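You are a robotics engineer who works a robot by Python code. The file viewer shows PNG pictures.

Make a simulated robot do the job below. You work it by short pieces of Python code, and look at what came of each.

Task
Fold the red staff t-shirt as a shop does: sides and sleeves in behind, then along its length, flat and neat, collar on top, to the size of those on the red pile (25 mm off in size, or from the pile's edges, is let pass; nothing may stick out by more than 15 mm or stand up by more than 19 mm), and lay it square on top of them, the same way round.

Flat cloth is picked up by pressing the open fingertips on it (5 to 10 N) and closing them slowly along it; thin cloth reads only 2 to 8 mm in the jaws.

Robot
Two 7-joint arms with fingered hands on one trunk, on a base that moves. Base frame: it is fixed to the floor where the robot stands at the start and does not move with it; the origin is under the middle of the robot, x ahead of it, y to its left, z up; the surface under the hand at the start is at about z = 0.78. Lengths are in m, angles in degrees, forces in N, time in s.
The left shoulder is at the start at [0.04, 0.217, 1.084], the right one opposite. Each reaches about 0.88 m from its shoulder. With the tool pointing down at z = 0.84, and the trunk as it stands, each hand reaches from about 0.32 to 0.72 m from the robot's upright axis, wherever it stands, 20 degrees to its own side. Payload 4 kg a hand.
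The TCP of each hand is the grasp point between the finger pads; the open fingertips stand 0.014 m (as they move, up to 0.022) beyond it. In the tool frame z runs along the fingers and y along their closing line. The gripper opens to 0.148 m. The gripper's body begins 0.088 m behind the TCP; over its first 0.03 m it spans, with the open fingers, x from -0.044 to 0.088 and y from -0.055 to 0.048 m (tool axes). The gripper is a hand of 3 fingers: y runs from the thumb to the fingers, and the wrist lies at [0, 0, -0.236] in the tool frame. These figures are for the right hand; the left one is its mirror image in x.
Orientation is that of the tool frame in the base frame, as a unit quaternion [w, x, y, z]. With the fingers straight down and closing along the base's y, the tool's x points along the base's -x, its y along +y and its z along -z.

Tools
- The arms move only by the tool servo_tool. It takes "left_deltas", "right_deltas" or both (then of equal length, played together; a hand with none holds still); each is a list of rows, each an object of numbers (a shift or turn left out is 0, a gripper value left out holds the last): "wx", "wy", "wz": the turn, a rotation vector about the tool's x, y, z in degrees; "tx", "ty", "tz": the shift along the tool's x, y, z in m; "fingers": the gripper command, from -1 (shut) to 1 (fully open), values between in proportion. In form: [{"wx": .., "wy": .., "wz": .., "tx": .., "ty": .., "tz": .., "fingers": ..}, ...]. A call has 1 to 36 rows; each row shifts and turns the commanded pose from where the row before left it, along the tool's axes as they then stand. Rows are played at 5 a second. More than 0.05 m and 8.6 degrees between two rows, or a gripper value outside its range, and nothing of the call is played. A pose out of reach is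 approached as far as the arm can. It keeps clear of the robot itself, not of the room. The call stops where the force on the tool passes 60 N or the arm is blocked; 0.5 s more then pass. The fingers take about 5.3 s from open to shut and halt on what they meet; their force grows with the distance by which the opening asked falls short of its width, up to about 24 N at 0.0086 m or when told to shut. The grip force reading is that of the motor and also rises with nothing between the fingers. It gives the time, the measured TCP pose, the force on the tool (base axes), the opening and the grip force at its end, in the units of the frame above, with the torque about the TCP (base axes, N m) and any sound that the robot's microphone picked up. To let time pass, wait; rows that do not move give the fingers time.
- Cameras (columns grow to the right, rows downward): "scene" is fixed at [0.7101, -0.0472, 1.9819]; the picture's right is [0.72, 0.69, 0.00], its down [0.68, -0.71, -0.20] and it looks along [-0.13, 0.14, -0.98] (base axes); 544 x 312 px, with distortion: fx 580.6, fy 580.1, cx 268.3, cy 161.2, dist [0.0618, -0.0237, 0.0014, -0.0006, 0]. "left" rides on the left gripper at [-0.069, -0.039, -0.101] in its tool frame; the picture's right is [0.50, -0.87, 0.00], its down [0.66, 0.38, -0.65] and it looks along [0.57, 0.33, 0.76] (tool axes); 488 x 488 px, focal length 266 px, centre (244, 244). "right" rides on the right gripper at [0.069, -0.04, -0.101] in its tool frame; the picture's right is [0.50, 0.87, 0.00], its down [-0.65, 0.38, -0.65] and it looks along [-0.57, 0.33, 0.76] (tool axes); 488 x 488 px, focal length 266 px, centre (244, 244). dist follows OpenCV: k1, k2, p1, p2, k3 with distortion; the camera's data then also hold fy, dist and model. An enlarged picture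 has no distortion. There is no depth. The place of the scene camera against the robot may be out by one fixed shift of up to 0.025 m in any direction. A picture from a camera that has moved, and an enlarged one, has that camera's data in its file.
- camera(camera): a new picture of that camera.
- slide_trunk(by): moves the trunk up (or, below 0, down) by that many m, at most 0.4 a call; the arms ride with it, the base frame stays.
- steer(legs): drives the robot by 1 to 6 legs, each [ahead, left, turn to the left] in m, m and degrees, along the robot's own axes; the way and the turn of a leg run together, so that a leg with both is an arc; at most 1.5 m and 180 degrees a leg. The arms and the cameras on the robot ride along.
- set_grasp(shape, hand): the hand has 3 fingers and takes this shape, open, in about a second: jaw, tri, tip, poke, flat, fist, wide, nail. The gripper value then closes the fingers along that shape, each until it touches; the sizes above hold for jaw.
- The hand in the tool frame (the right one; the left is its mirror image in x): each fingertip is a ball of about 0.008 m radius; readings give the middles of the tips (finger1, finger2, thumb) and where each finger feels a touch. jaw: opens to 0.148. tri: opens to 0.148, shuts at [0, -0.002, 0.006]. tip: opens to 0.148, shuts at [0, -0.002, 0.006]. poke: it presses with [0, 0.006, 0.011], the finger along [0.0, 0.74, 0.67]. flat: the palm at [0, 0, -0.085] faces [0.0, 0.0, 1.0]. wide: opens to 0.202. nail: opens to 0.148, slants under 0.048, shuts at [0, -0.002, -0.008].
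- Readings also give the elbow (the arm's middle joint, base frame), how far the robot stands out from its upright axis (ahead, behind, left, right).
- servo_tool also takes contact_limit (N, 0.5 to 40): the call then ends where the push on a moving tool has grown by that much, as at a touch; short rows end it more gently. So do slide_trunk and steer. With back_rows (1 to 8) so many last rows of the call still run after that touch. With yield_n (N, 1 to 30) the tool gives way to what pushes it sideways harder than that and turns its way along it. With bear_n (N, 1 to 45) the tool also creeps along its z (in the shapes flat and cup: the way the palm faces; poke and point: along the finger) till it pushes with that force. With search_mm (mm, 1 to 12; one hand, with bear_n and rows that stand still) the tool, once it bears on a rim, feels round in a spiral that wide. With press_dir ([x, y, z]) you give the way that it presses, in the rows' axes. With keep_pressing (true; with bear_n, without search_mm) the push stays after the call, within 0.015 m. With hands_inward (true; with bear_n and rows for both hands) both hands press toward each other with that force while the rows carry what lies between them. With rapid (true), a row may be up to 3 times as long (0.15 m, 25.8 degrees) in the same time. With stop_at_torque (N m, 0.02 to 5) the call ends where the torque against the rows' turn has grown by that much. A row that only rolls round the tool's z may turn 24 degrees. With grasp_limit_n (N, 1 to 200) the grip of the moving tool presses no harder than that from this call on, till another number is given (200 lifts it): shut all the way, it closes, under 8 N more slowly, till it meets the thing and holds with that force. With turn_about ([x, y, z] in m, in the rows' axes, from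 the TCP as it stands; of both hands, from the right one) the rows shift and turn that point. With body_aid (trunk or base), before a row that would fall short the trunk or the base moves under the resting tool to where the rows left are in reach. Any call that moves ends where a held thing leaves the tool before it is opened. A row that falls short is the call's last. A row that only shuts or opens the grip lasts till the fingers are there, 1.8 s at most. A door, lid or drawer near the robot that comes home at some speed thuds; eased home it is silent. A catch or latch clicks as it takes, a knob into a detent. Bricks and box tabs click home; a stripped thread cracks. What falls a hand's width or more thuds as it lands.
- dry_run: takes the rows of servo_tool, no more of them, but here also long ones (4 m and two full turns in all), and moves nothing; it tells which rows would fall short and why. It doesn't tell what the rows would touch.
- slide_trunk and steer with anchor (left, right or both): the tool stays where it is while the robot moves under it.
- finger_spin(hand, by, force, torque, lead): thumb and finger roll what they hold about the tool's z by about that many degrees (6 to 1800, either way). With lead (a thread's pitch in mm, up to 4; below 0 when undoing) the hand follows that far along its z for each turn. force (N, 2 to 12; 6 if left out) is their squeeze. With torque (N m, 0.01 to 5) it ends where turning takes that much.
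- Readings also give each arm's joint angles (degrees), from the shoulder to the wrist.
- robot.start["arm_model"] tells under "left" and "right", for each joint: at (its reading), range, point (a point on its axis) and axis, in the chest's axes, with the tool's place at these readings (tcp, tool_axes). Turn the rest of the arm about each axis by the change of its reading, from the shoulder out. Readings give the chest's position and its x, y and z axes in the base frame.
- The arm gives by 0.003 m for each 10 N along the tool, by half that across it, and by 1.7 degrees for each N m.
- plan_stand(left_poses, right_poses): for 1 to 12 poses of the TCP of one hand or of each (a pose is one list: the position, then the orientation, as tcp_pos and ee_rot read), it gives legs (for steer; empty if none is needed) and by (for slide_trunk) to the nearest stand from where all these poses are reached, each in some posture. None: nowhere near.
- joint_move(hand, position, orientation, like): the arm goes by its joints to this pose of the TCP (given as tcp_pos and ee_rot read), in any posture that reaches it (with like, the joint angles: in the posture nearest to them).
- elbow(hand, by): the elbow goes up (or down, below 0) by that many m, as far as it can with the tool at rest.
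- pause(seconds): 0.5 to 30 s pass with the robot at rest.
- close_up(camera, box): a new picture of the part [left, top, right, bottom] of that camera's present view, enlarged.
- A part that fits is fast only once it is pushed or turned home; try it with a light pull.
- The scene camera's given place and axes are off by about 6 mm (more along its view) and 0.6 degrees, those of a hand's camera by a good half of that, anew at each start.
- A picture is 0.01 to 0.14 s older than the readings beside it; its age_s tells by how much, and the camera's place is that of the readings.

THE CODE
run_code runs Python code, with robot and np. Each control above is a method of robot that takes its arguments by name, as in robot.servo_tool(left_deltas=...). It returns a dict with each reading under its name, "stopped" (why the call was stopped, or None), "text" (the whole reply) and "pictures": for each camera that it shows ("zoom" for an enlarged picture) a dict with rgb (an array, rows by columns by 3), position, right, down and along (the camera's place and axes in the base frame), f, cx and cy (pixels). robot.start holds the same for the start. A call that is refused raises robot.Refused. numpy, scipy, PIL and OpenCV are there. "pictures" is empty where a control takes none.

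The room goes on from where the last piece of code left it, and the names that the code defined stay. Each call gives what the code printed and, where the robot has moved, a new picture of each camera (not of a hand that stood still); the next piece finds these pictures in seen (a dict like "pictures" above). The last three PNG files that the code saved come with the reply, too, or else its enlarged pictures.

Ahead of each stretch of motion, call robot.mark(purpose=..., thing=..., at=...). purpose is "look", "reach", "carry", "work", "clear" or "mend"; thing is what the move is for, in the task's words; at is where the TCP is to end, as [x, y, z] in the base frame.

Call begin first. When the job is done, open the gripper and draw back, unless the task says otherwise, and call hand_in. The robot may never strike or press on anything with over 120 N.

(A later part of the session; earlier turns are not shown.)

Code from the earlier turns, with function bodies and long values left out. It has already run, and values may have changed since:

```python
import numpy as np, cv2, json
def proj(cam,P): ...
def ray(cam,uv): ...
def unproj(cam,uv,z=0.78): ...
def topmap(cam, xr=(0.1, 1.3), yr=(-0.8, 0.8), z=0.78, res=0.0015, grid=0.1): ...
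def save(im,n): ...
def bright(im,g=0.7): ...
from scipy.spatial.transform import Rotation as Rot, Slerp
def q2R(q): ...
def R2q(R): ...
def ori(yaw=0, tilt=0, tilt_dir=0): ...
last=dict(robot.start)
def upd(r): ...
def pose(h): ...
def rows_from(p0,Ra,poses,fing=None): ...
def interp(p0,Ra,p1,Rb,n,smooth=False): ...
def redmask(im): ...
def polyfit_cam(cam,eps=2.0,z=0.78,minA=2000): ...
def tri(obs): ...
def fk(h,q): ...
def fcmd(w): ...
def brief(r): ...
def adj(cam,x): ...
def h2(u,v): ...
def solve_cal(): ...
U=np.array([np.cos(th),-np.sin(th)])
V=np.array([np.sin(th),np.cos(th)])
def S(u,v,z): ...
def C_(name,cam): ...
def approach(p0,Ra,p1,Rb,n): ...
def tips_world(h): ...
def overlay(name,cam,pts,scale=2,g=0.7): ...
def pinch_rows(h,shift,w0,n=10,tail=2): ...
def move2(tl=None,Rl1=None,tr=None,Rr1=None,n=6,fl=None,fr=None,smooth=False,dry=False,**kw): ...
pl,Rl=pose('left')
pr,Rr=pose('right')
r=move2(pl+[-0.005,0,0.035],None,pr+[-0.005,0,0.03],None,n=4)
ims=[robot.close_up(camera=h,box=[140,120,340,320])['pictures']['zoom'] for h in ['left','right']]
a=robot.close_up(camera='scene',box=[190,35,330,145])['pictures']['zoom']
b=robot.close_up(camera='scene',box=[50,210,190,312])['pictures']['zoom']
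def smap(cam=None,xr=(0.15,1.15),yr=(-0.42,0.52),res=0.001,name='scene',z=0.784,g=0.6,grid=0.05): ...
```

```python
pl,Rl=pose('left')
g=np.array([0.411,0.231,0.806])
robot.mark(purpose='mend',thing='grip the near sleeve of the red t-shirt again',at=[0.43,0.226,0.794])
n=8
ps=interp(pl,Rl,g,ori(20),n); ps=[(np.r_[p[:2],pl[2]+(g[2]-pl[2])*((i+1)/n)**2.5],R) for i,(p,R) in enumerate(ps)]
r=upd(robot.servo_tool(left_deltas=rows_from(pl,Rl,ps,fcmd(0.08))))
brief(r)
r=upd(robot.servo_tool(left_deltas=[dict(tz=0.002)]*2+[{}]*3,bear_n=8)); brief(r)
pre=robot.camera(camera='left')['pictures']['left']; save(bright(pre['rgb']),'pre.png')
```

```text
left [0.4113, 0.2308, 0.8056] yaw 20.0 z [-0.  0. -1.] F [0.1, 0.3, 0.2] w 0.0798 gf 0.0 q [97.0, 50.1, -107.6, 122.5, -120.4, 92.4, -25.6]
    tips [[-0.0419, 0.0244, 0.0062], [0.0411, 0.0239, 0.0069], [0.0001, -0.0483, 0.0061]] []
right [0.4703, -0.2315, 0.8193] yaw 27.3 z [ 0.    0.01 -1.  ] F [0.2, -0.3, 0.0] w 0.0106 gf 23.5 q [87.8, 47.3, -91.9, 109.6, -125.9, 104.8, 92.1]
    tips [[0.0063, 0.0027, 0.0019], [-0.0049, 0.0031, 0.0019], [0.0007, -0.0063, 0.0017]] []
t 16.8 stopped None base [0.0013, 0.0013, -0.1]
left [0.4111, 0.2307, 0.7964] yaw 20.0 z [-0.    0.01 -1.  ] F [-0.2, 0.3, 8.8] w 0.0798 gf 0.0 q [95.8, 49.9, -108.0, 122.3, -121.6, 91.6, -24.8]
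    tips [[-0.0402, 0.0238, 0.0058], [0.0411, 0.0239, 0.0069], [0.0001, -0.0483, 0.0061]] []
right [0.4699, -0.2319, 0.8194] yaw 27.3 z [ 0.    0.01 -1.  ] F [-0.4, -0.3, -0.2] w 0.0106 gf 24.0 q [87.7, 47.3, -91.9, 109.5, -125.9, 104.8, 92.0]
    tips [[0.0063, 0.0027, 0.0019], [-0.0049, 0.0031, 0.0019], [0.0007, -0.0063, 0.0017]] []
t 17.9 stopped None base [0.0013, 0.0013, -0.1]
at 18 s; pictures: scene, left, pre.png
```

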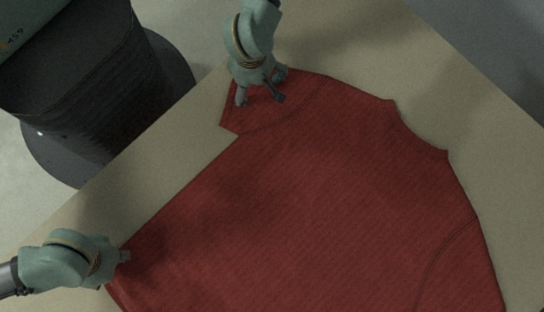

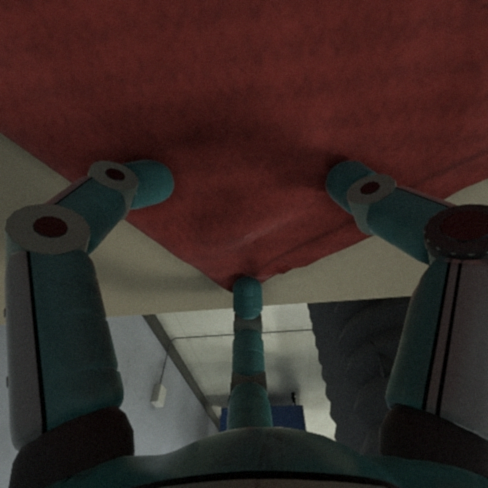

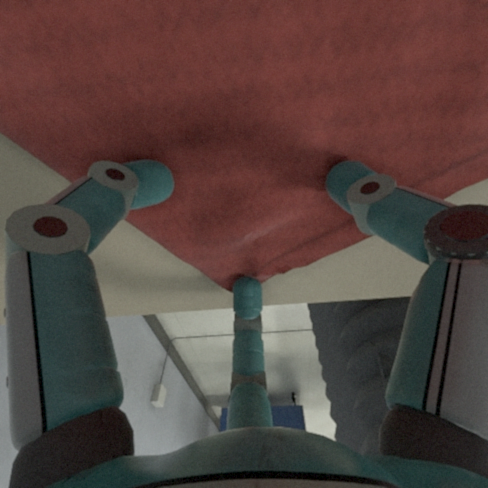

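```python
def close_rows(h,shift,w0,w1,n,tail=0):
    p,R=pose(h); t=R.inv().apply(np.array(shift,float))/n
    rows=[dict(tx=float(t[0]),ty=float(t[1]),fingers=fcmd(w0+(w1-w0)*(i+1)/n)) for i in range(n)]
    return rows+[dict(fingers=fcmd(w1))]*tail
r=upd(robot.servo_tool(left_deltas=close_rows('left',[0.014,-0.004,0],0.08,0.025,11),bear_n=8)); brief(r)
a=robot.close_up(camera='left',box=[140,120,340,320])['pictures']['zoom']
r=upd(robot.servo_tool(left_deltas=close_rows('left',[0.006,-0.002,0],0.025,0.0,5,2),bear_n=8)); brief(r)
b=robot.close_up(camera='left',box=[140,120,340,320])['pictures']['zoom']
save(np.hstack([bright(i['rgb'],0.55) for i in (a,b)]),'z1.png')
```

```text
left [0.4139, 0.2295, 0.796] yaw 20.0 z [ 0.  0. -1.] F [-0.3, -0.5, 7.6] w 0.0823 gf 0.0 q [95.6, 49.7, -107.8, 121.7, -121.4, 91.3, -25.2]
    tips [[-0.0283, 0.0163, 0.0049], [0.0283, 0.0167, 0.0053], [0.0005, -0.0335, 0.0051]] []
right [0.4697, -0.2319, 0.8197] yaw 27.3 z [ 0.    0.01 -1.  ] F [0.0, -0.2, -0.4] w 0.0 gf 2.5 q [87.8, 47.3, -91.9, 109.6, -125.9, 104.8, 92.1]
    tips [[0.009, 0.0043, 0.0059], [-0.0079, 0.0048, 0.0071], [-0.0001, -0.0078, 0.0061]] []
t 19.2 stopped stopped in row 4 (right hand): the held thing left the tool; the commanded pose is now the measured one base [0.0013, 0.0013, -0.1]
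left [0.4192, 0.2281, 0.7951] yaw 20.0 z [ 0.  0. -1.] F [-2.3, 1.0, 11.2] w 0.0191 gf 24.0 q [95.4, 49.1, -107.7, 120.4, -121.1, 91.1, -25.8]
    tips [[-0.0072, -0.0053, 0.0037], [0.0083, -0.0071, 0.0036], [-0.0007, -0.0225, 0.0031]] []
right [0.4698, -0.2317, 0.8194] yaw 27.3 z [ 0.    0.01 -1.  ] F [0.1, -0.3, -0.1] w 0.0 gf 3.3 q [87.7, 47.3, -91.9, 109.4, -125.9, 104.8, 92.0]
    tips [[0.0068, 0.0044, 0.0061], [-0.0059, 0.0037, 0.0055], [0.0002, -0.007, 0.0062]] []
t 21.4 stopped None base [0.0013, 0.0013, -0.1]
at 21 s; pictures: scene, right, left, z1.png
```

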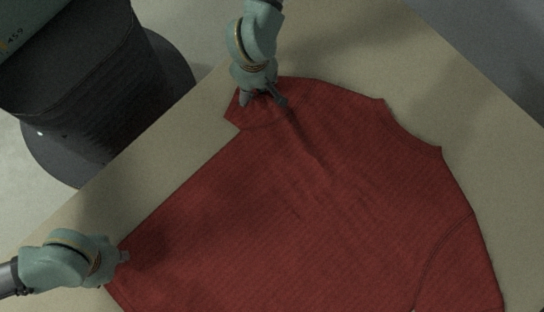

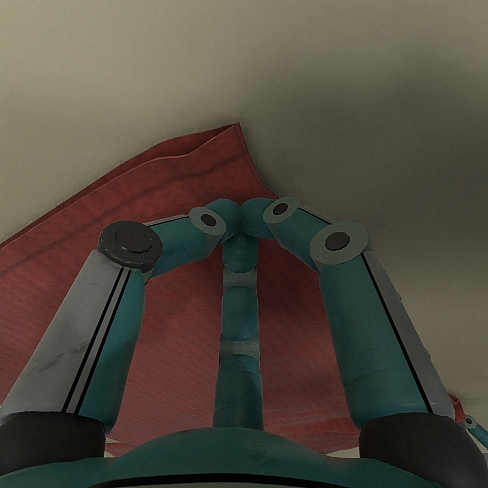

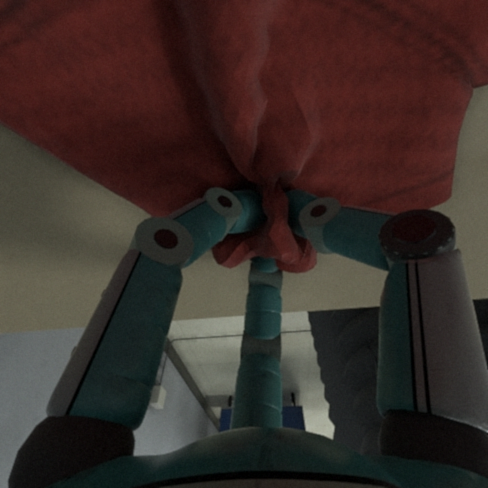

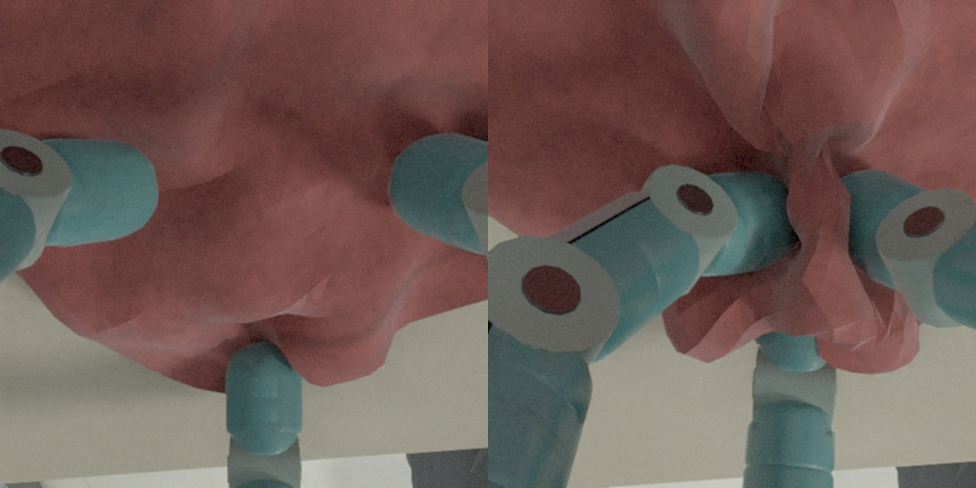

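```python
save(smap(),'m1.png')
save(smap(name='right',xr=(0.38,0.68),yr=(-0.36,0.0),res=0.0004,grid=0.02),'m2.png')
a=robot.close_up(camera='scene',box=[200,40,420,240])['pictures']['zoom']
save(cv2.resize(bright(a['rgb'],0.55),None,fx=2,fy=2,interpolation=cv2.INTER_CUBIC),'z2.png')
```

```text
at 21 s; pictures: m1.png, m2.png, z2.png
```

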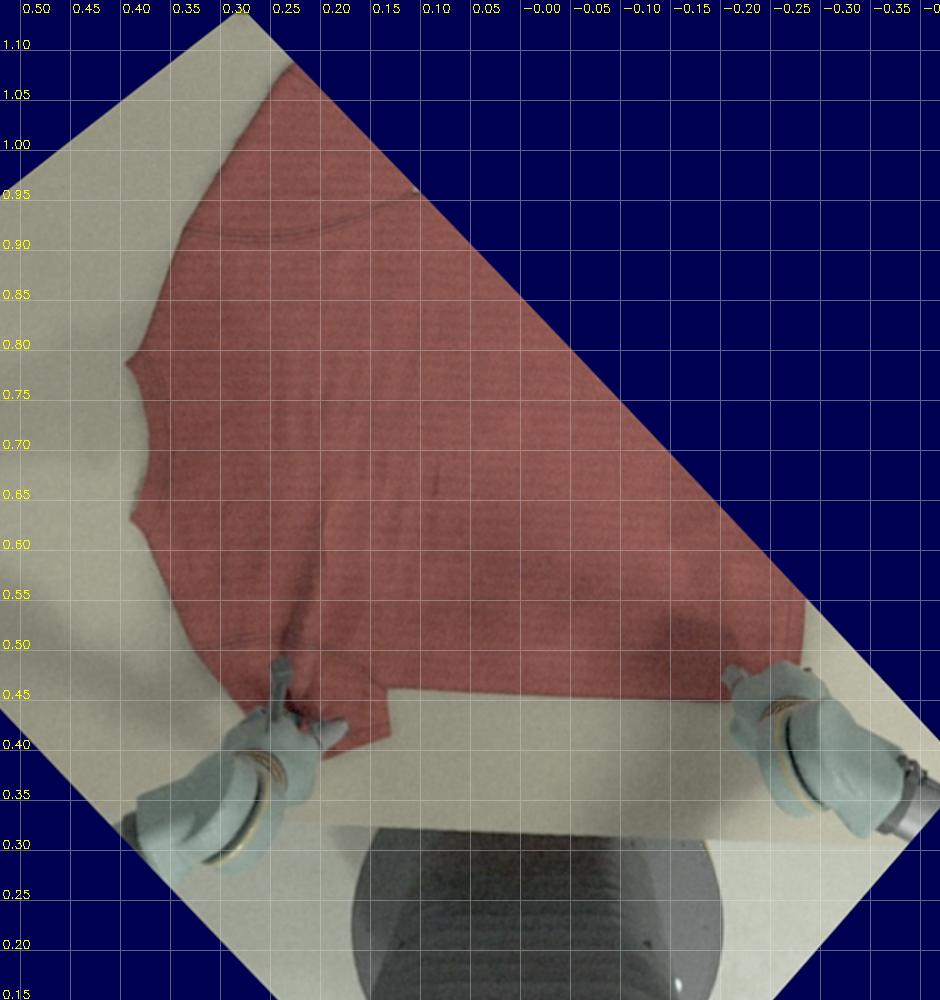

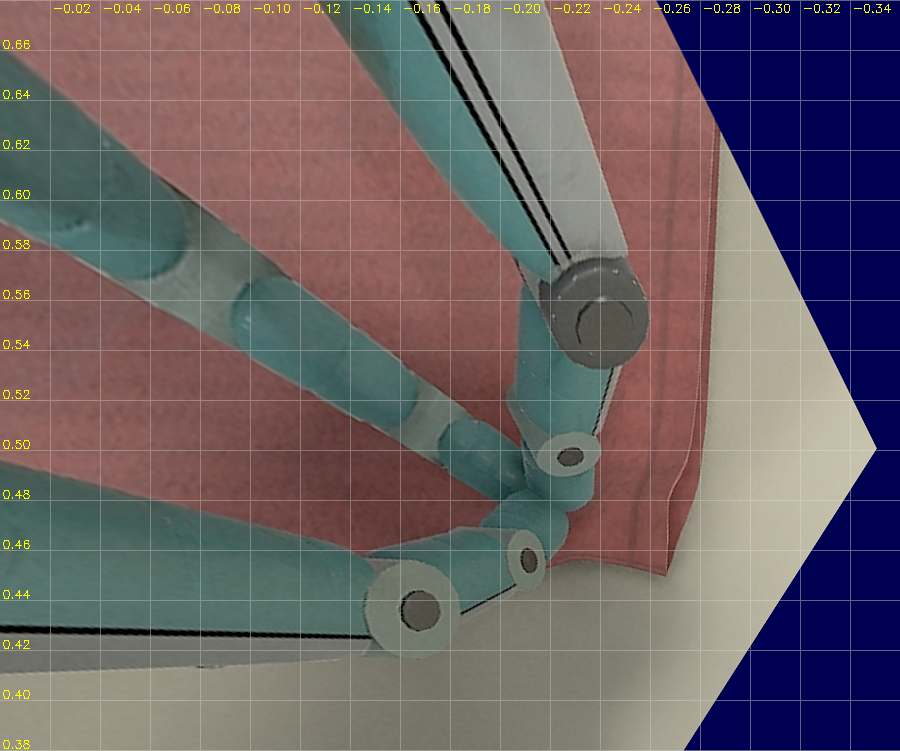

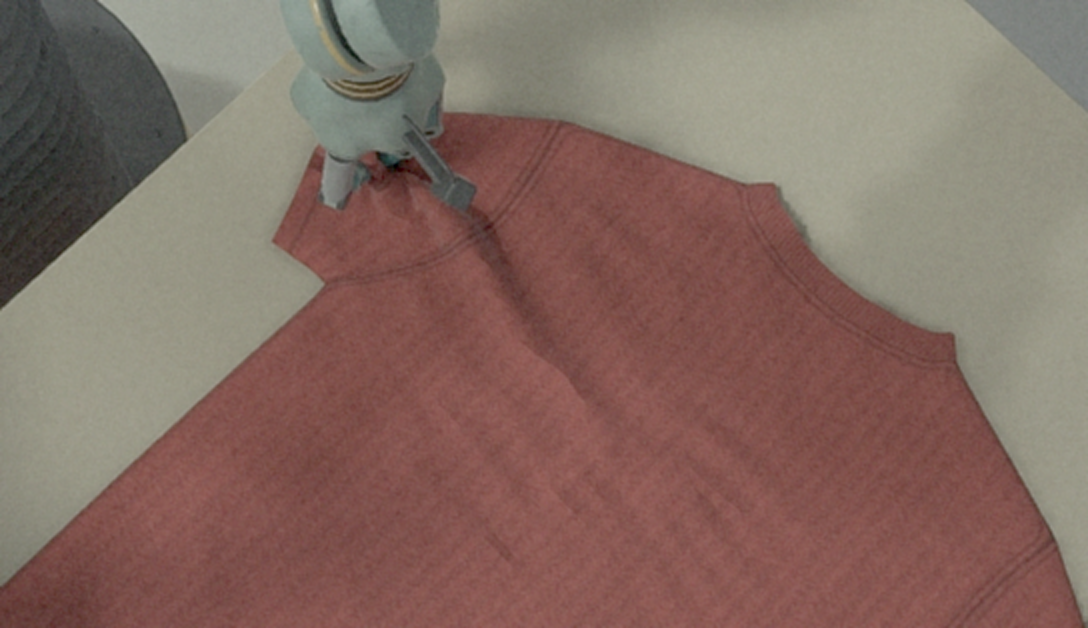

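```python
pr,Rr=pose('right')
g=np.array([0.456,-0.215,0.806])
robot.mark(purpose='mend',thing='grip the near hem corner of the red t-shirt again',at=[0.475,-0.197,0.794])
n=8
ps=interp(pr,Rr,g,ori(28),n); ps=[(np.r_[p[:2],pr[2]+(g[2]-pr[2])*((i+1)/n)**2.5],R) for i,(p,R) in enumerate(ps)]
r=upd(robot.servo_tool(right_deltas=rows_from(pr,Rr,ps,fcmd(0.082))))
r=upd(robot.servo_tool(right_deltas=[dict(tz=0.002)]*2+[{}]*3,bear_n=8)); brief(r)
a=robot.camera(camera='right')['pictures']['right']
if not r['stopped']:
    r=upd(robot.servo_tool(right_deltas=close_rows('right',[0.018,0.018,0],0.082,0.0,17,2),bear_n=8)); brief(r)
b=robot.close_up(camera='right',box=[140,120,340,320])['pictures']['zoom']
save(np.hstack([bright(i['rgb'],0.55) for i in (a,b)]),'z1.png')
```

```text
left [0.4197, 0.2279, 0.7954] yaw 20.0 z [ 0.  0. -1.] F [-2.0, 0.7, 11.0] w 0.0177 gf 24.3 q [95.4, 49.0, -107.7, 120.1, -121.0, 91.1, -26.0]
    tips [[-0.0082, -0.0071, 0.004], [0.0083, -0.0071, 0.0036], [-0.0007, -0.0225, 0.0031]] []
right [0.457, -0.2156, 0.7958] yaw 27.7 z [ 0.01  0.   -1.  ] F [-0.3, -1.1, 8.9] w 0.0817 gf 0.0 q [84.5, 45.8, -92.2, 111.9, -128.5, 103.3, 96.4]
    tips [[0.0421, 0.0248, 0.0066], [-0.0426, 0.0246, 0.0044], [0.0001, -0.0496, 0.0055]] []
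t 25.5 stopped None base [0.0013, 0.0013, -0.1]
left [0.4197, 0.2278, 0.7954] yaw 20.0 z [ 0. -0. -1.] F [-0.5, 0.7, 10.5] w 0.0175 gf 23.9 q [95.4, 49.0, -107.6, 120.3, -121.1, 91.1, -25.8]
    tips [[-0.0082, -0.0071, 0.004], [0.0083, -0.0071, 0.0036], [-0.0007, -0.0225, 0.0031]] []
right [0.4745, -0.199, 0.7929] yaw 27.7 z [-0. -0. -1.] F [-2.2, -1.0, 7.5] w 0.0175 gf 24.1 q [84.4, 42.0, -92.2, 107.2, -128.2, 103.4, 95.5]
    tips [[0.0082, 0.0037, 0.0017], [-0.0094, 0.0064, 0.0011], [-0.0006, -0.009, 0.0019]] []
t 29.5 stopped None base [0.0013, 0.0013, -0.1]
at 30 s; pictures: scene, right, z1.png
```

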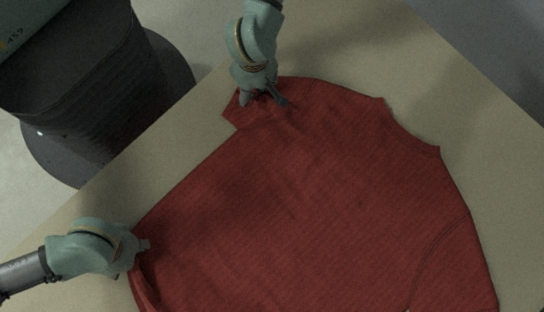

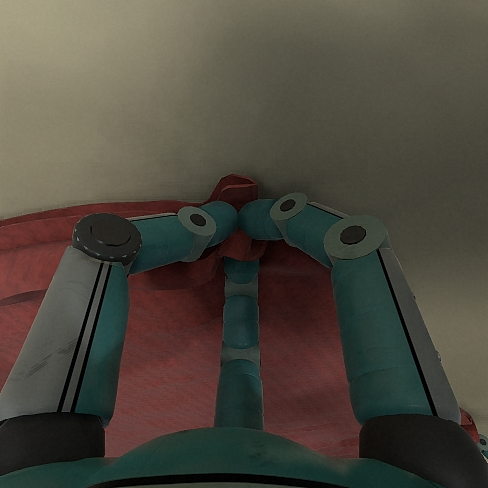

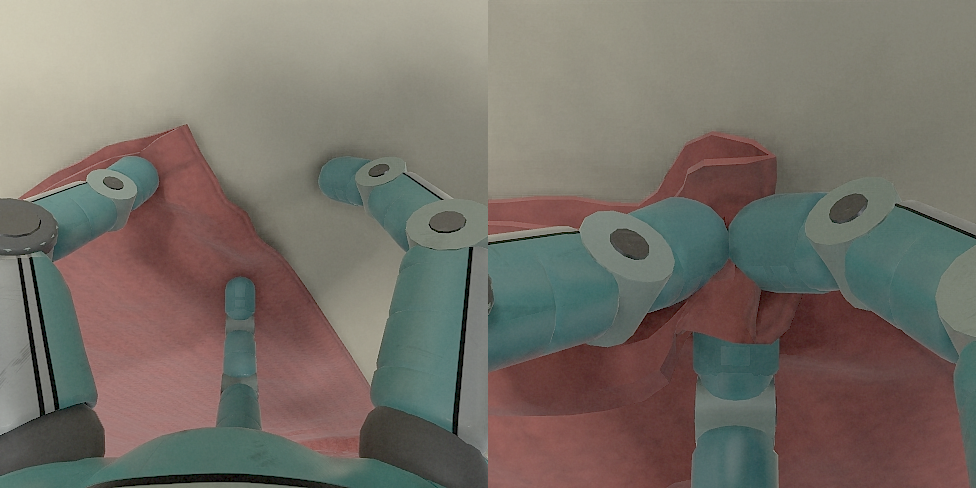

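```python
U3=np.r_[U,0];V3=np.r_[V,0];Z3=np.array([0,0,1.])
pl,Rl=pose('left'); pr,Rr=pose('right')
tl=pl-0.045*U3+0.065*Z3+0.003*V3; tr=pr-0.06*U3+0.042*Z3-0.003*V3
robot.mark(purpose='work',thing='draw the red t-shirt nearer by its near side',at=[0.27,-0.19,0.835])
def arc(p0,p1,R,n):
    return [(p0+(p1-p0)*np.array([((i+1)/n)**1.4]*2+[((i+1)/n)**0.8]),R) for i in range(n)]
r=upd(robot.servo_tool(left_deltas=rows_from(pl,Rl,arc(pl,tl,Rl,8)),right_deltas=rows_from(pr,Rr,arc(pr,tr,Rr,8)))); brief(r)
save(smap(),'m1.png')
```

```text
left [0.3754, 0.2336, 0.8563] yaw 20.0 z [-0.  0. -1.] F [0.4, -0.2, -0.2] w 0.0136 gf 24.6 q [103.2, 53.5, -104.7, 130.8, -116.9, 98.4, -24.0]
    tips [[-0.0076, -0.0077, 0.005], [0.0079, -0.0061, 0.0059], [-0.0004, -0.0225, 0.0036]] []
right [0.4144, -0.1993, 0.8309] yaw 27.7 z [-0.  0. -1.] F [0.7, 0.0, -0.4] w 0.0173 gf 24.1 q [87.6, 46.6, -89.9, 122.2, -127.3, 108.7, 103.0]
    tips [[0.0082, 0.0037, 0.0017], [-0.0086, 0.0059, 0.0023], [-0.0006, -0.009, 0.0019]] []
t 31.9 stopped None base [0.0013, 0.0013, -0.1]
at 32 s; pictures: scene, right, left, m1.png
```

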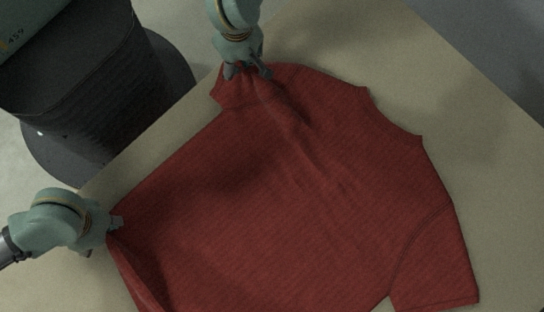

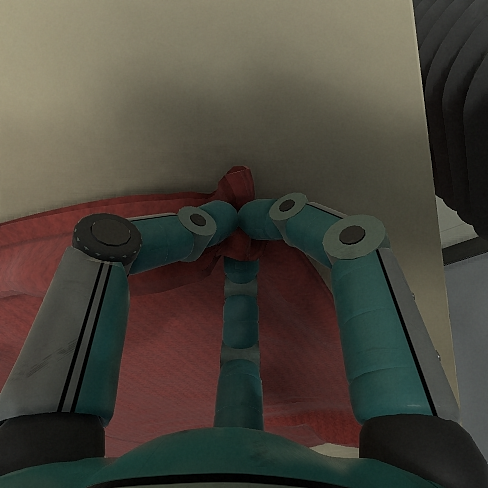

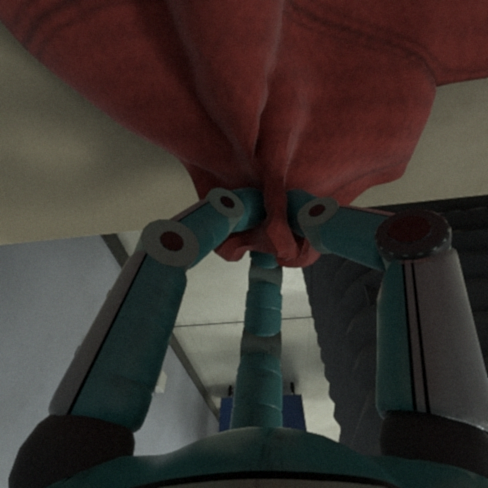

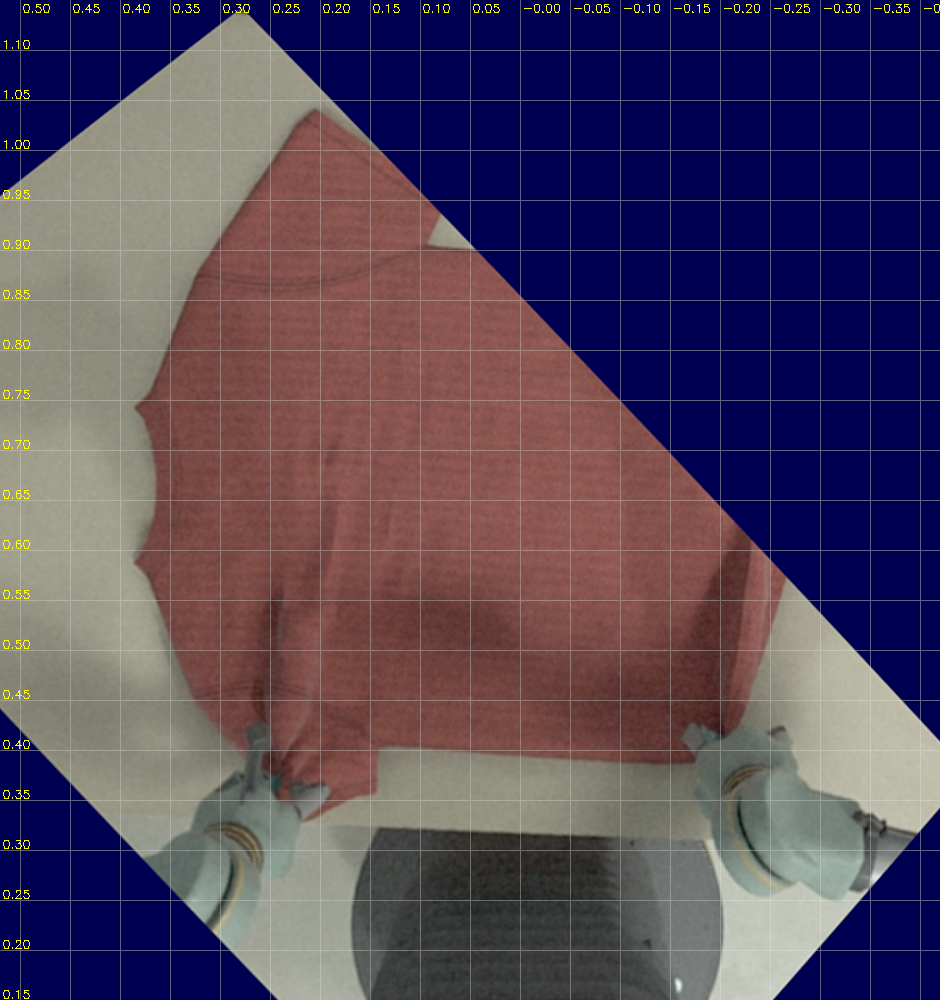

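```python
robot.mark(purpose='work',thing='draw the red t-shirt nearer by its near side',at=[0.255,-0.192,0.831])
r=upd(robot.steer(legs=[[-0.16,0.007,0]])); brief(r)
save(smap(xr=(0.05,1.0)),'m1.png')
```

```text
left [0.2145, 0.2412, 0.8558] yaw 20.1 z [-0.  0. -1.] F [-0.1, -0.8, 0.0] w 0.0136 gf 24.4 q [103.2, 53.4, -104.7, 130.7, -116.9, 98.4, -24.0]
    tips [[-0.0076, -0.0077, 0.005], [0.0079, -0.0061, 0.0059], [-0.0004, -0.0225, 0.0036]] []
right [0.2549, -0.191, 0.8307] yaw 27.9 z [-0. -0. -1.] F [-0.1, -0.2, 0.1] w 0.0173 gf 24.1 q [87.6, 46.5, -89.9, 122.0, -127.2, 108.7, 102.9]
    tips [[0.0082, 0.0037, 0.0017], [-0.0086, 0.0059, 0.0023], [-0.0006, -0.009, 0.0019]] []
t 34.1 stopped None base [-0.158, 0.0063, 0.3]
at 34 s; pictures: scene, right, left, m1.png
```

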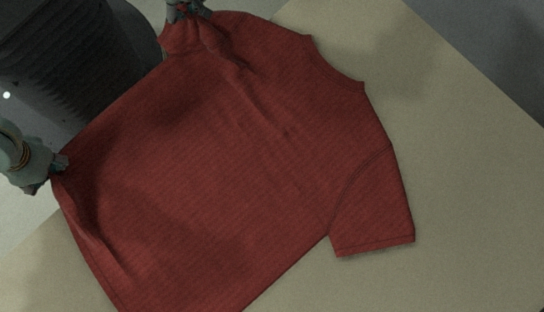

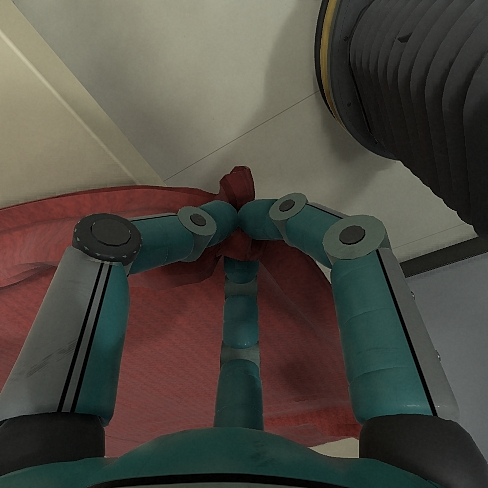

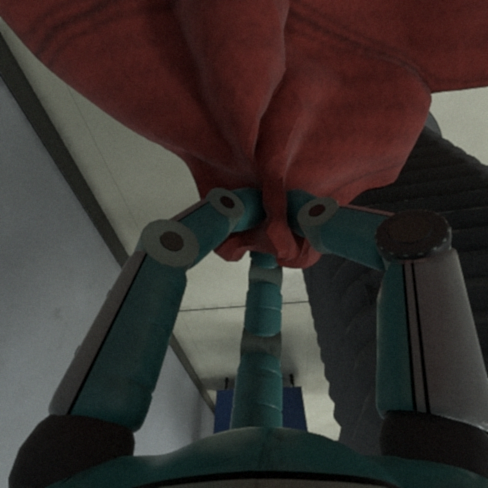

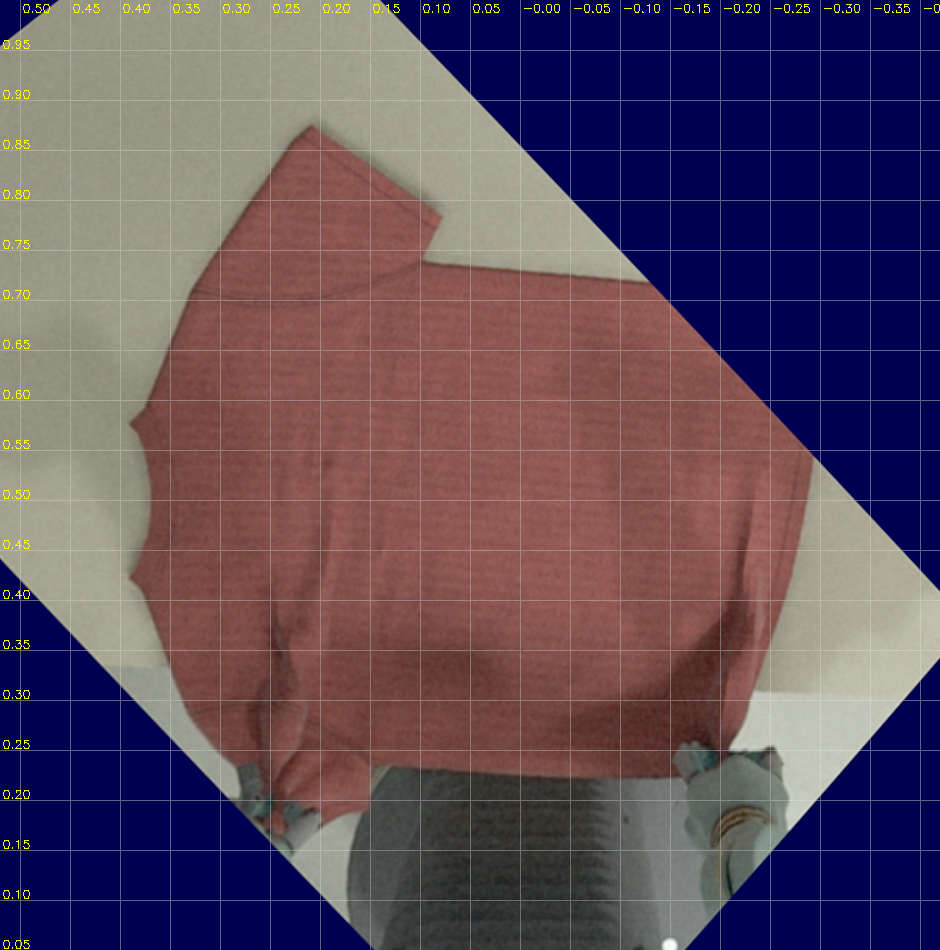

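```python
def tipc(h): return np.mean(np.array(last[h+'_fingertips']),0)
def rotU(deg,Vd=V3): # lean: fingers toward -U for deg>0
    return Rot.from_rotvec(Vd*np.radians(deg))
print(rotU(30).apply([0,0,-1]))
pl,Rl=pose('left'); pr,Rr=pose('right')
cl,cr=tipc('left'),tipc('right')
Pl=pl+Rl.apply(cl); Pr=pr+Rr.apply(cr); print(Pl,Pr)
def foldpath(P0,Rstart,c,hingex,P1,tilt1,dyaw,ts,flat=0.95):
    # pinch point moves on an arc over the hinge
    H=np.array([hingex,0,0.786]); a0=np.arctan2(P0[2]-H[2],P0[0]-H[0]); a1=np.arctan2(P1[2]-H[2],P1[0]-H[0])
    r0_=np.hypot(P0[2]-H[2],P0[0]-H[0]); r1_=np.hypot(P1[2]-H[2],P1[0]-H[0]); out=[]
    for t in ts:
        a=a0+(a1-a0)*t; rr=(r0_+(r1_-r0_)*t)*(1-(1-flat)*np.sin(np.pi*t))
        P=np.array([H[0]+rr*np.cos(a),P0[1]+(P1[1]-P0[1])*t,H[2]+rr*np.sin(a)])
        R=rotU(tilt1*t)*Rot.from_euler('z',dyaw*t,degrees=True)*Rstart
        out.append((P-R.apply(c),R))
    return out
PL1=np.array([0.495,0.215,0.815]); PR1=np.array([0.397,-0.205,0.812])
ts=np.linspace(0,1,23)[1:]
FL=foldpath(Pl,Rl,cl,0.355,PL1,36,12,ts); FR=foldpath(Pr,Rr,cr,0.324,PR1,48,0,ts)
for a,b in list(zip(FL,FR))[::3]: print(np.round(a[0],3),np.round(b[0],3),round(np.linalg.norm(a[0]-b[0]),3))
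k=10
print(robot.dry_run(left_deltas=rows_from(pl,Rl,FL[:k]),right_deltas=rows_from(pr,Rr,FR[:k]))['text'])
sh=np.array([0.19,0,0])
print(robot.dry_run(left_deltas=rows_from(pl,Rl,FL[:k]+[(p-sh,R) for p,R in FL[k-1:]]),right_deltas=rows_from(pr,Rr,FR[:k]+[(p-sh,R) for p,R in FR[k-1:]]))['text'])
```

```text
[-0.49954295  0.02137377 -0.8660254 ]
[0.21867844 0.22985813 0.85093432] [ 0.2550935  -0.19066924  0.82873225]
[0.224 0.24  0.87 ] [ 0.26  -0.192  0.837] 0.435
[0.26  0.238 0.905] [ 0.279 -0.194  0.852] 0.436
[0.305 0.236 0.926] [ 0.302 -0.196  0.861] 0.437
[0.352 0.234 0.932] [ 0.325 -0.198  0.863] 0.438
[0.399 0.232 0.924] [ 0.348 -0.2    0.859] 0.439
[0.44  0.23  0.901] [ 0.369 -0.201  0.849] 0.44
[0.473 0.227 0.867] [ 0.386 -0.203  0.834] 0.441
[0.493 0.225 0.823] [ 0.398 -0.205  0.813] 0.441
every row is in reach
left fingertips at the last pose, as now bent (base frame): [[0.36, 0.231, 0.924], [0.346, 0.224, 0.928], [0.359, 0.214, 0.926]]
right fingertips at the last pose, as now bent (base frame): [[0.315, -0.198, 0.865], [0.328, -0.188, 0.859], [0.327, -0.206, 0.86]]
every row is in reach
left fingertips at the last pose, as now bent (base frame): [[0.307, 0.223, 0.812], [0.296, 0.214, 0.82], [0.309, 0.206, 0.813]]
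right fingertips at the last pose, as now bent (base frame): [[0.2, -0.206, 0.819], [0.209, -0.196, 0.808], [0.209, -0.213, 0.809]]
at 34 s; pictures: scene
```

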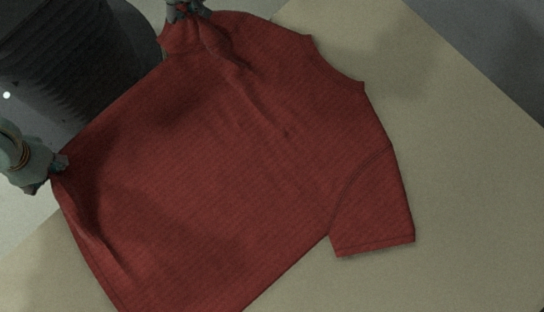

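```python
k=11
robot.mark(purpose='work',thing='fold the near side and sleeve of the red t-shirt in',at=FR[-1][0].tolist())
r=upd(robot.servo_tool(left_deltas=rows_from(pl,Rl,FL[:k]),right_deltas=rows_from(pr,Rr,FR[:k]))); brief(r)
save(smap(xr=(0.05,1.0)),'m1.png')
if not r['stopped']:
    r=upd(robot.steer(legs=[[0.185,-0.004,0]],anchor='both')); brief(r)
```

```text
left [0.3682, 0.2326, 0.9318] yaw 24.7 z [-0.31  0.01 -0.95] F [0.4, 0.0, -0.4] w 0.0138 gf 23.3 q [109.2, 28.7, -113.1, 70.9, -100.8, 120.7, -67.9]
    tips [[-0.0076, -0.0077, 0.005], [0.0079, -0.0061, 0.0059], [-0.0004, -0.0225, 0.0036]] []
right [0.3323, -0.1986, 0.8629] yaw 25.7 z [-0.41  0.02 -0.91] F [-0.3, 0.9, 0.8] w 0.0163 gf 24.5 q [95.0, 31.9, -99.8, 77.2, -110.4, 124.7, 63.9]
    tips [[0.0082, 0.0037, 0.0017], [-0.0086, 0.0059, 0.0023], [-0.0006, -0.009, 0.0019]] []
t 37.8 stopped None base [-0.1579, 0.0063, 0.3]
left [0.3693, 0.2327, 0.9319] yaw 24.6 z [-0.31  0.02 -0.95] F [0.5, 0.0, 0.0] w 0.0138 gf 24.2 q [110.8, 48.9, -102.9, 120.3, -98.2, 114.4, -32.8]
    tips [[-0.0076, -0.0077, 0.005], [0.0079, -0.0061, 0.0059], [-0.0004, -0.0225, 0.0036]] []
right [0.334, -0.1979, 0.8626] yaw 25.6 z [-0.41  0.02 -0.91] F [0.8, 0.6, 0.1] w 0.0163 gf 24.0 q [87.1, 48.4, -87.1, 125.0, -107.5, 118.1, 100.5]
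    tips [[0.0082, 0.0037, 0.0017], [-0.0086, 0.0059, 0.0023], [-0.0006, -0.009, 0.0019]] []
t 42.3 stopped None base [0.0296, -0.0024, 0.1]
at 42 s; pictures: scene, right, left, m1.png
```

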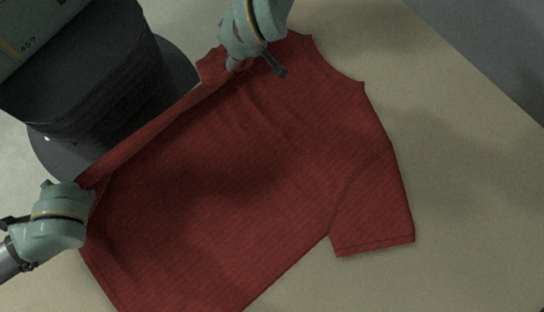

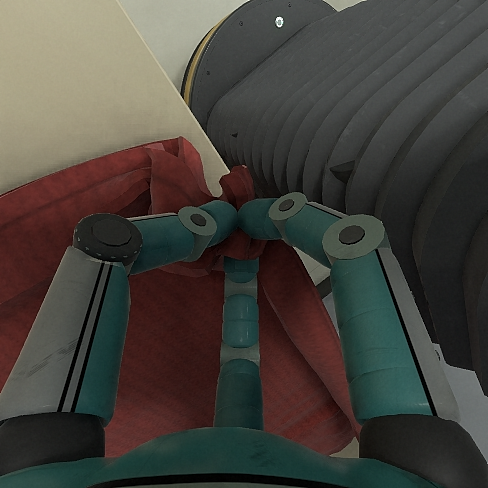

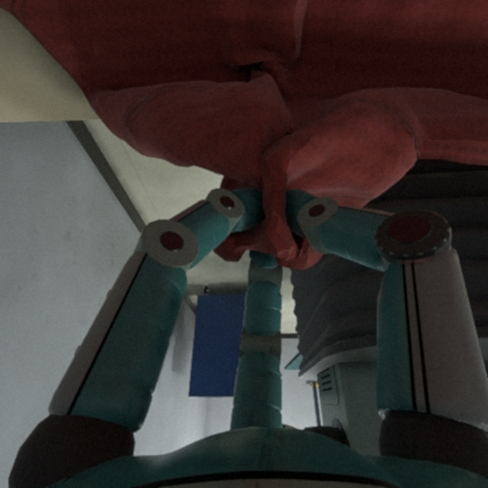

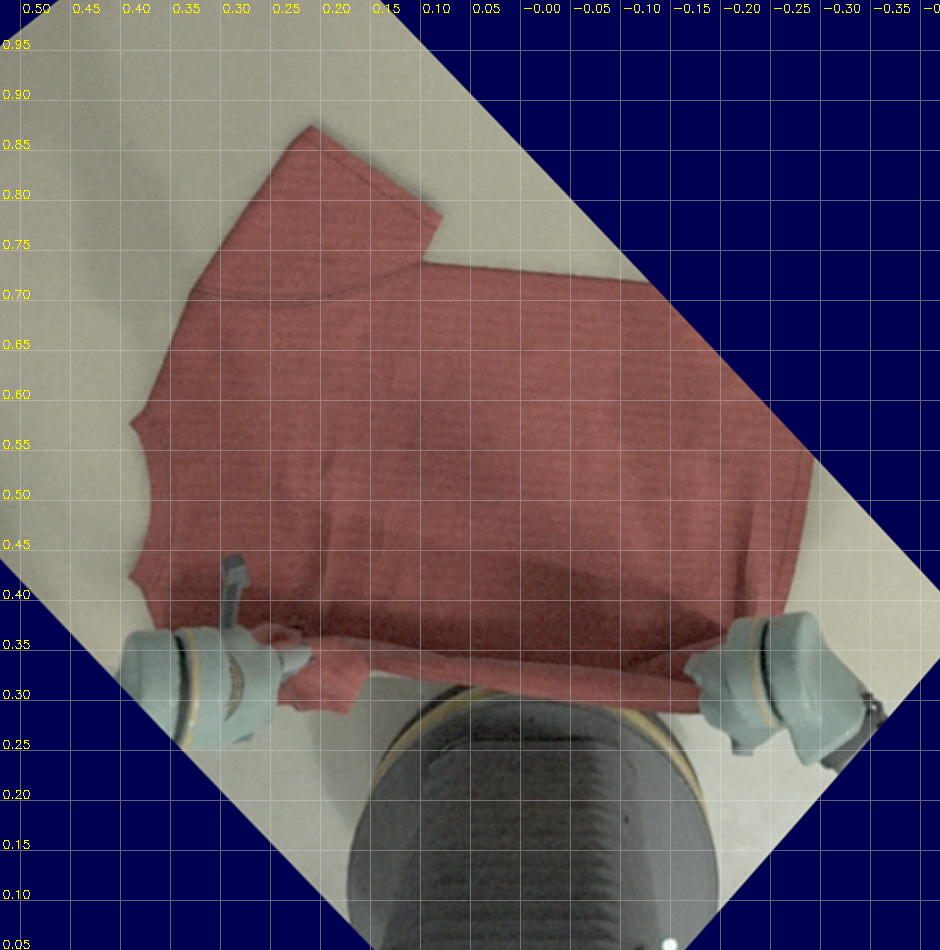

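```python
pl,Rl=pose('left'); pr,Rr=pose('right')
robot.mark(purpose='work',thing='fold the near side and sleeve of the red t-shirt in',at=FR[-1][0].tolist())
r=upd(robot.servo_tool(left_deltas=rows_from(pl,Rl,FL[k:]),right_deltas=rows_from(pr,Rr,FR[k:]))); brief(r)
def szoom(box=(20,10,400,312),g=0.55,sc=2):
    a=robot.close_up(camera='scene',box=list(box))['pictures']['zoom']
    return cv2.resize(bright(a['rgb'],g),None,fx=sc,fy=sc,interpolation=cv2.INTER_CUBIC)
def hires(xr=(0.25,0.9),yr=(-0.35,0.45),res=0.0007,z=0.786,g=0.55,grid=0.05,tiles=None):
    # mosaic of enlarged scene tiles, as a top-down map
    acc=None
    for box in tiles or [(x0,y0,x0+190,y0+112) for x0 in (0,150,300) for y0 in (0,100,200)]:
        c=C_('scene',robot.close_up(camera='scene',box=list(box))['pictures']['zoom'])
        im=topmap(c,xr,yr,z,res,grid=0).astype(float)
        xs=np.arange(xr[1],xr[0],-res); ys=np.arange(yr[1],yr[0],-res); X,Y=np.meshgrid(xs,ys,indexing='ij')
        uv=proj(c,np.stack([X,Y,np.full_like(X,z)],-1)); H,W=c['rgb'].shape[:2]
        w=np.clip(np.minimum(np.minimum(uv[...,0],W-1-uv[...,0]),np.minimum(uv[...,1],H-1-uv[...,1]))-2,0,20)
        if acc is None: acc=im*w[...,None]; ws=w
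        else: acc+=im*w[...,None]; ws=ws+w
    im=bright((acc/np.maximum(ws,1e-6)[...,None]),g)
    global raw_map; raw_map=(im.copy(),xr,yr,res)
    ov=im.copy()
    for gx in np.arange(np.ceil(xr[0]/grid)*grid,xr[1],grid):
        r_=int(round((xr[1]-gx)/res)); cv2.line(ov,(0,r_),(im.shape[1],r_),(255,255,255),1)
    for gy in np.arange(np.ceil(yr[0]/grid)*grid,yr[1],grid):
        c_=int(round((yr[1]-gy)/res)); cv2.line(ov,(c_,0),(c_,im.shape[0]),(255,255,255),1)
    im=cv2.addWeighted(im,0.85,ov,0.15,0)
    for gx in np.arange(np.ceil(xr[0]/grid)*grid,xr[1],grid):
        cv2.putText(im,'%.2f'%gx,(2,int(round((xr[1]-gx)/res))-2),cv2.FONT_HERSHEY_SIMPLEX,0.4,(255,255,0),1)
    for gy in np.arange(np.ceil(yr[0]/grid)*grid,yr[1],grid):
        cv2.putText(im,'%.2f'%gy,(int(round((yr[1]-gy)/res))+2,12),cv2.FONT_HERSHEY_SIMPLEX,0.4,(255,255,0),1)
    return im
save(hires(),'m1.png')
```

```text
left [0.4932, 0.2252, 0.8229] yaw 26.8 z [-0.59  0.02 -0.81] F [0.7, -0.4, 0.5] w 0.0138 gf 23.9 q [96.3, 26.6, -117.3, 69.4, -97.4, 122.8, -63.8]
    tips [[-0.0076, -0.006, 0.006], [0.0079, -0.0059, 0.0057], [-0.0004, -0.0225, 0.0036]] []
right [0.3987, -0.2055, 0.8139] yaw 18.9 z [-0.74  0.03 -0.67] F [0.2, 1.6, 2.1] w 0.0163 gf 23.9 q [85.3, 36.0, -102.7, 86.4, -102.4, 130.5, 65.6]
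    tips [[0.0078, 0.0035, 0.0011], [-0.0086, 0.0059, 0.0023], [-0.0006, -0.009, 0.0019]] []
t 45.2 stopped None base [0.0295, -0.0024, 0.1]
at 46 s; pictures: scene, right, left, m1.png
```

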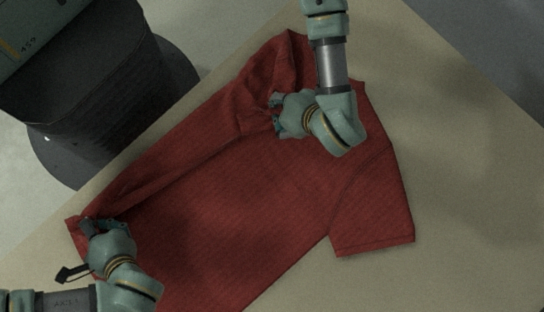

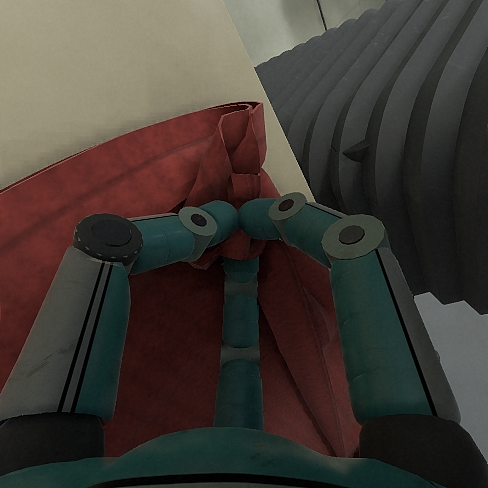

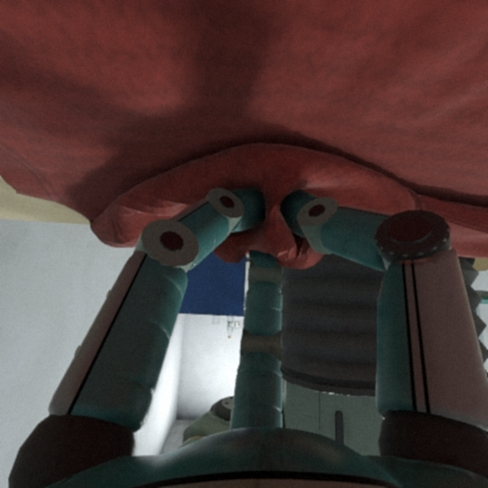

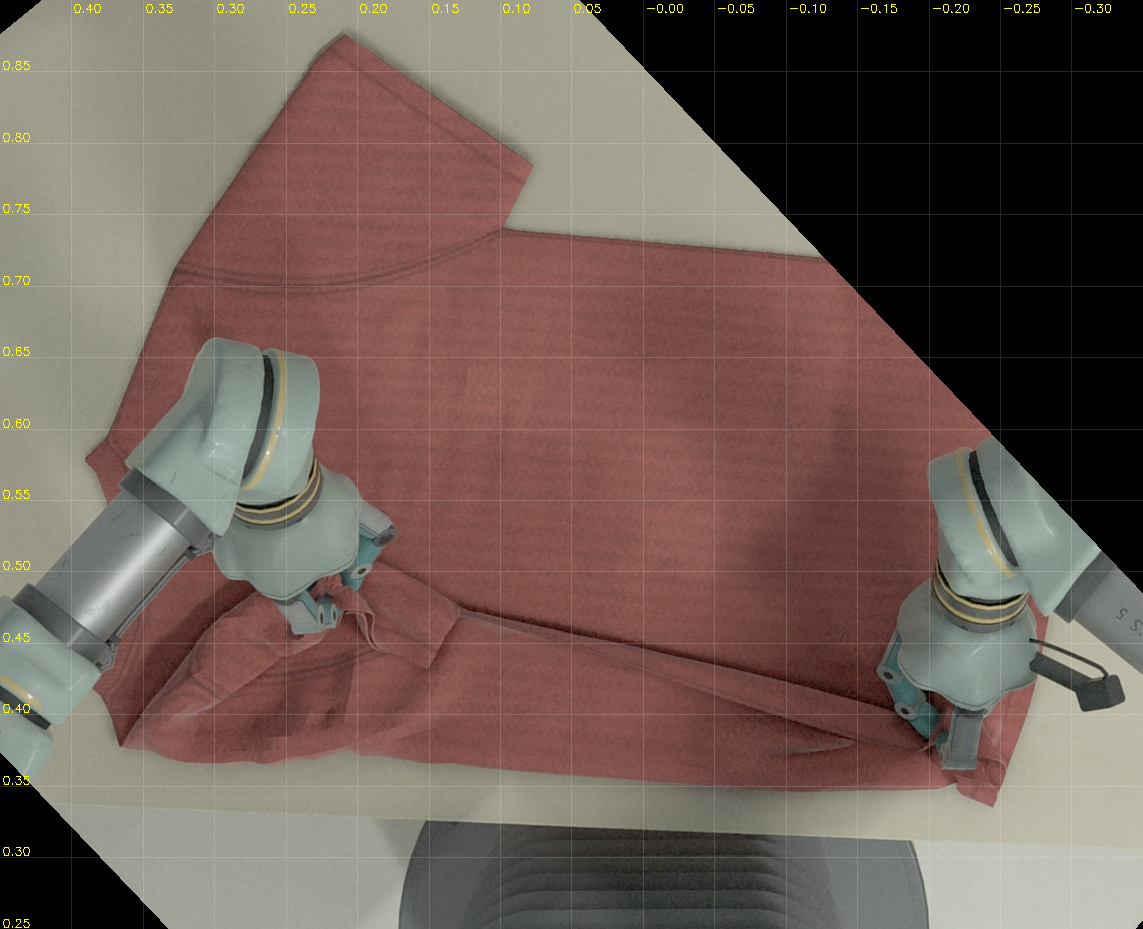

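```python
pl,Rl=pose('left'); pr,Rr=pose('right')
robot.mark(purpose='clear',thing='let go of the near side of the red t-shirt',at=(pr+[0.015,0,0]).tolist())
n=7
r=move2(pl+0.016*U3,None,pr+0.014*U3-0.008*V3,None,n=n,fl=[fcmd(w) for w in np.linspace(0.015,0.055,n)],fr=[fcmd(w) for w in np.linspace(0.015,0.055,n)])
save(hires(),'m1.png')
```

```text
left [0.5088, 0.2238, 0.8226] yaw 26.8 z [-0.59  0.02 -0.81] F [0.3, 0.5, -0.1] w 0.0545 gf 0.1 q [96.0, 23.8, -118.8, 63.4, -97.4, 124.8, -68.5]
    tips [[-0.0315, 0.0178, 0.0061], [0.031, 0.0161, 0.0057], [0.0, -0.0363, 0.0055]] []
right [0.4124, -0.2144, 0.8132] yaw 18.8 z [-0.74  0.03 -0.67] F [-0.2, 1.2, 1.3] w 0.0552 gf 0.1 q [86.5, 35.1, -104.9, 82.3, -103.0, 132.0, 60.8]
    tips [[0.0308, 0.0186, 0.0065], [-0.0316, 0.0192, 0.0062], [0.0002, -0.035, 0.0057]] []
t 48.1 stopped None base [0.0295, -0.0024, 0.1]
at 48 s; pictures: scene, right, left, m1.png
```

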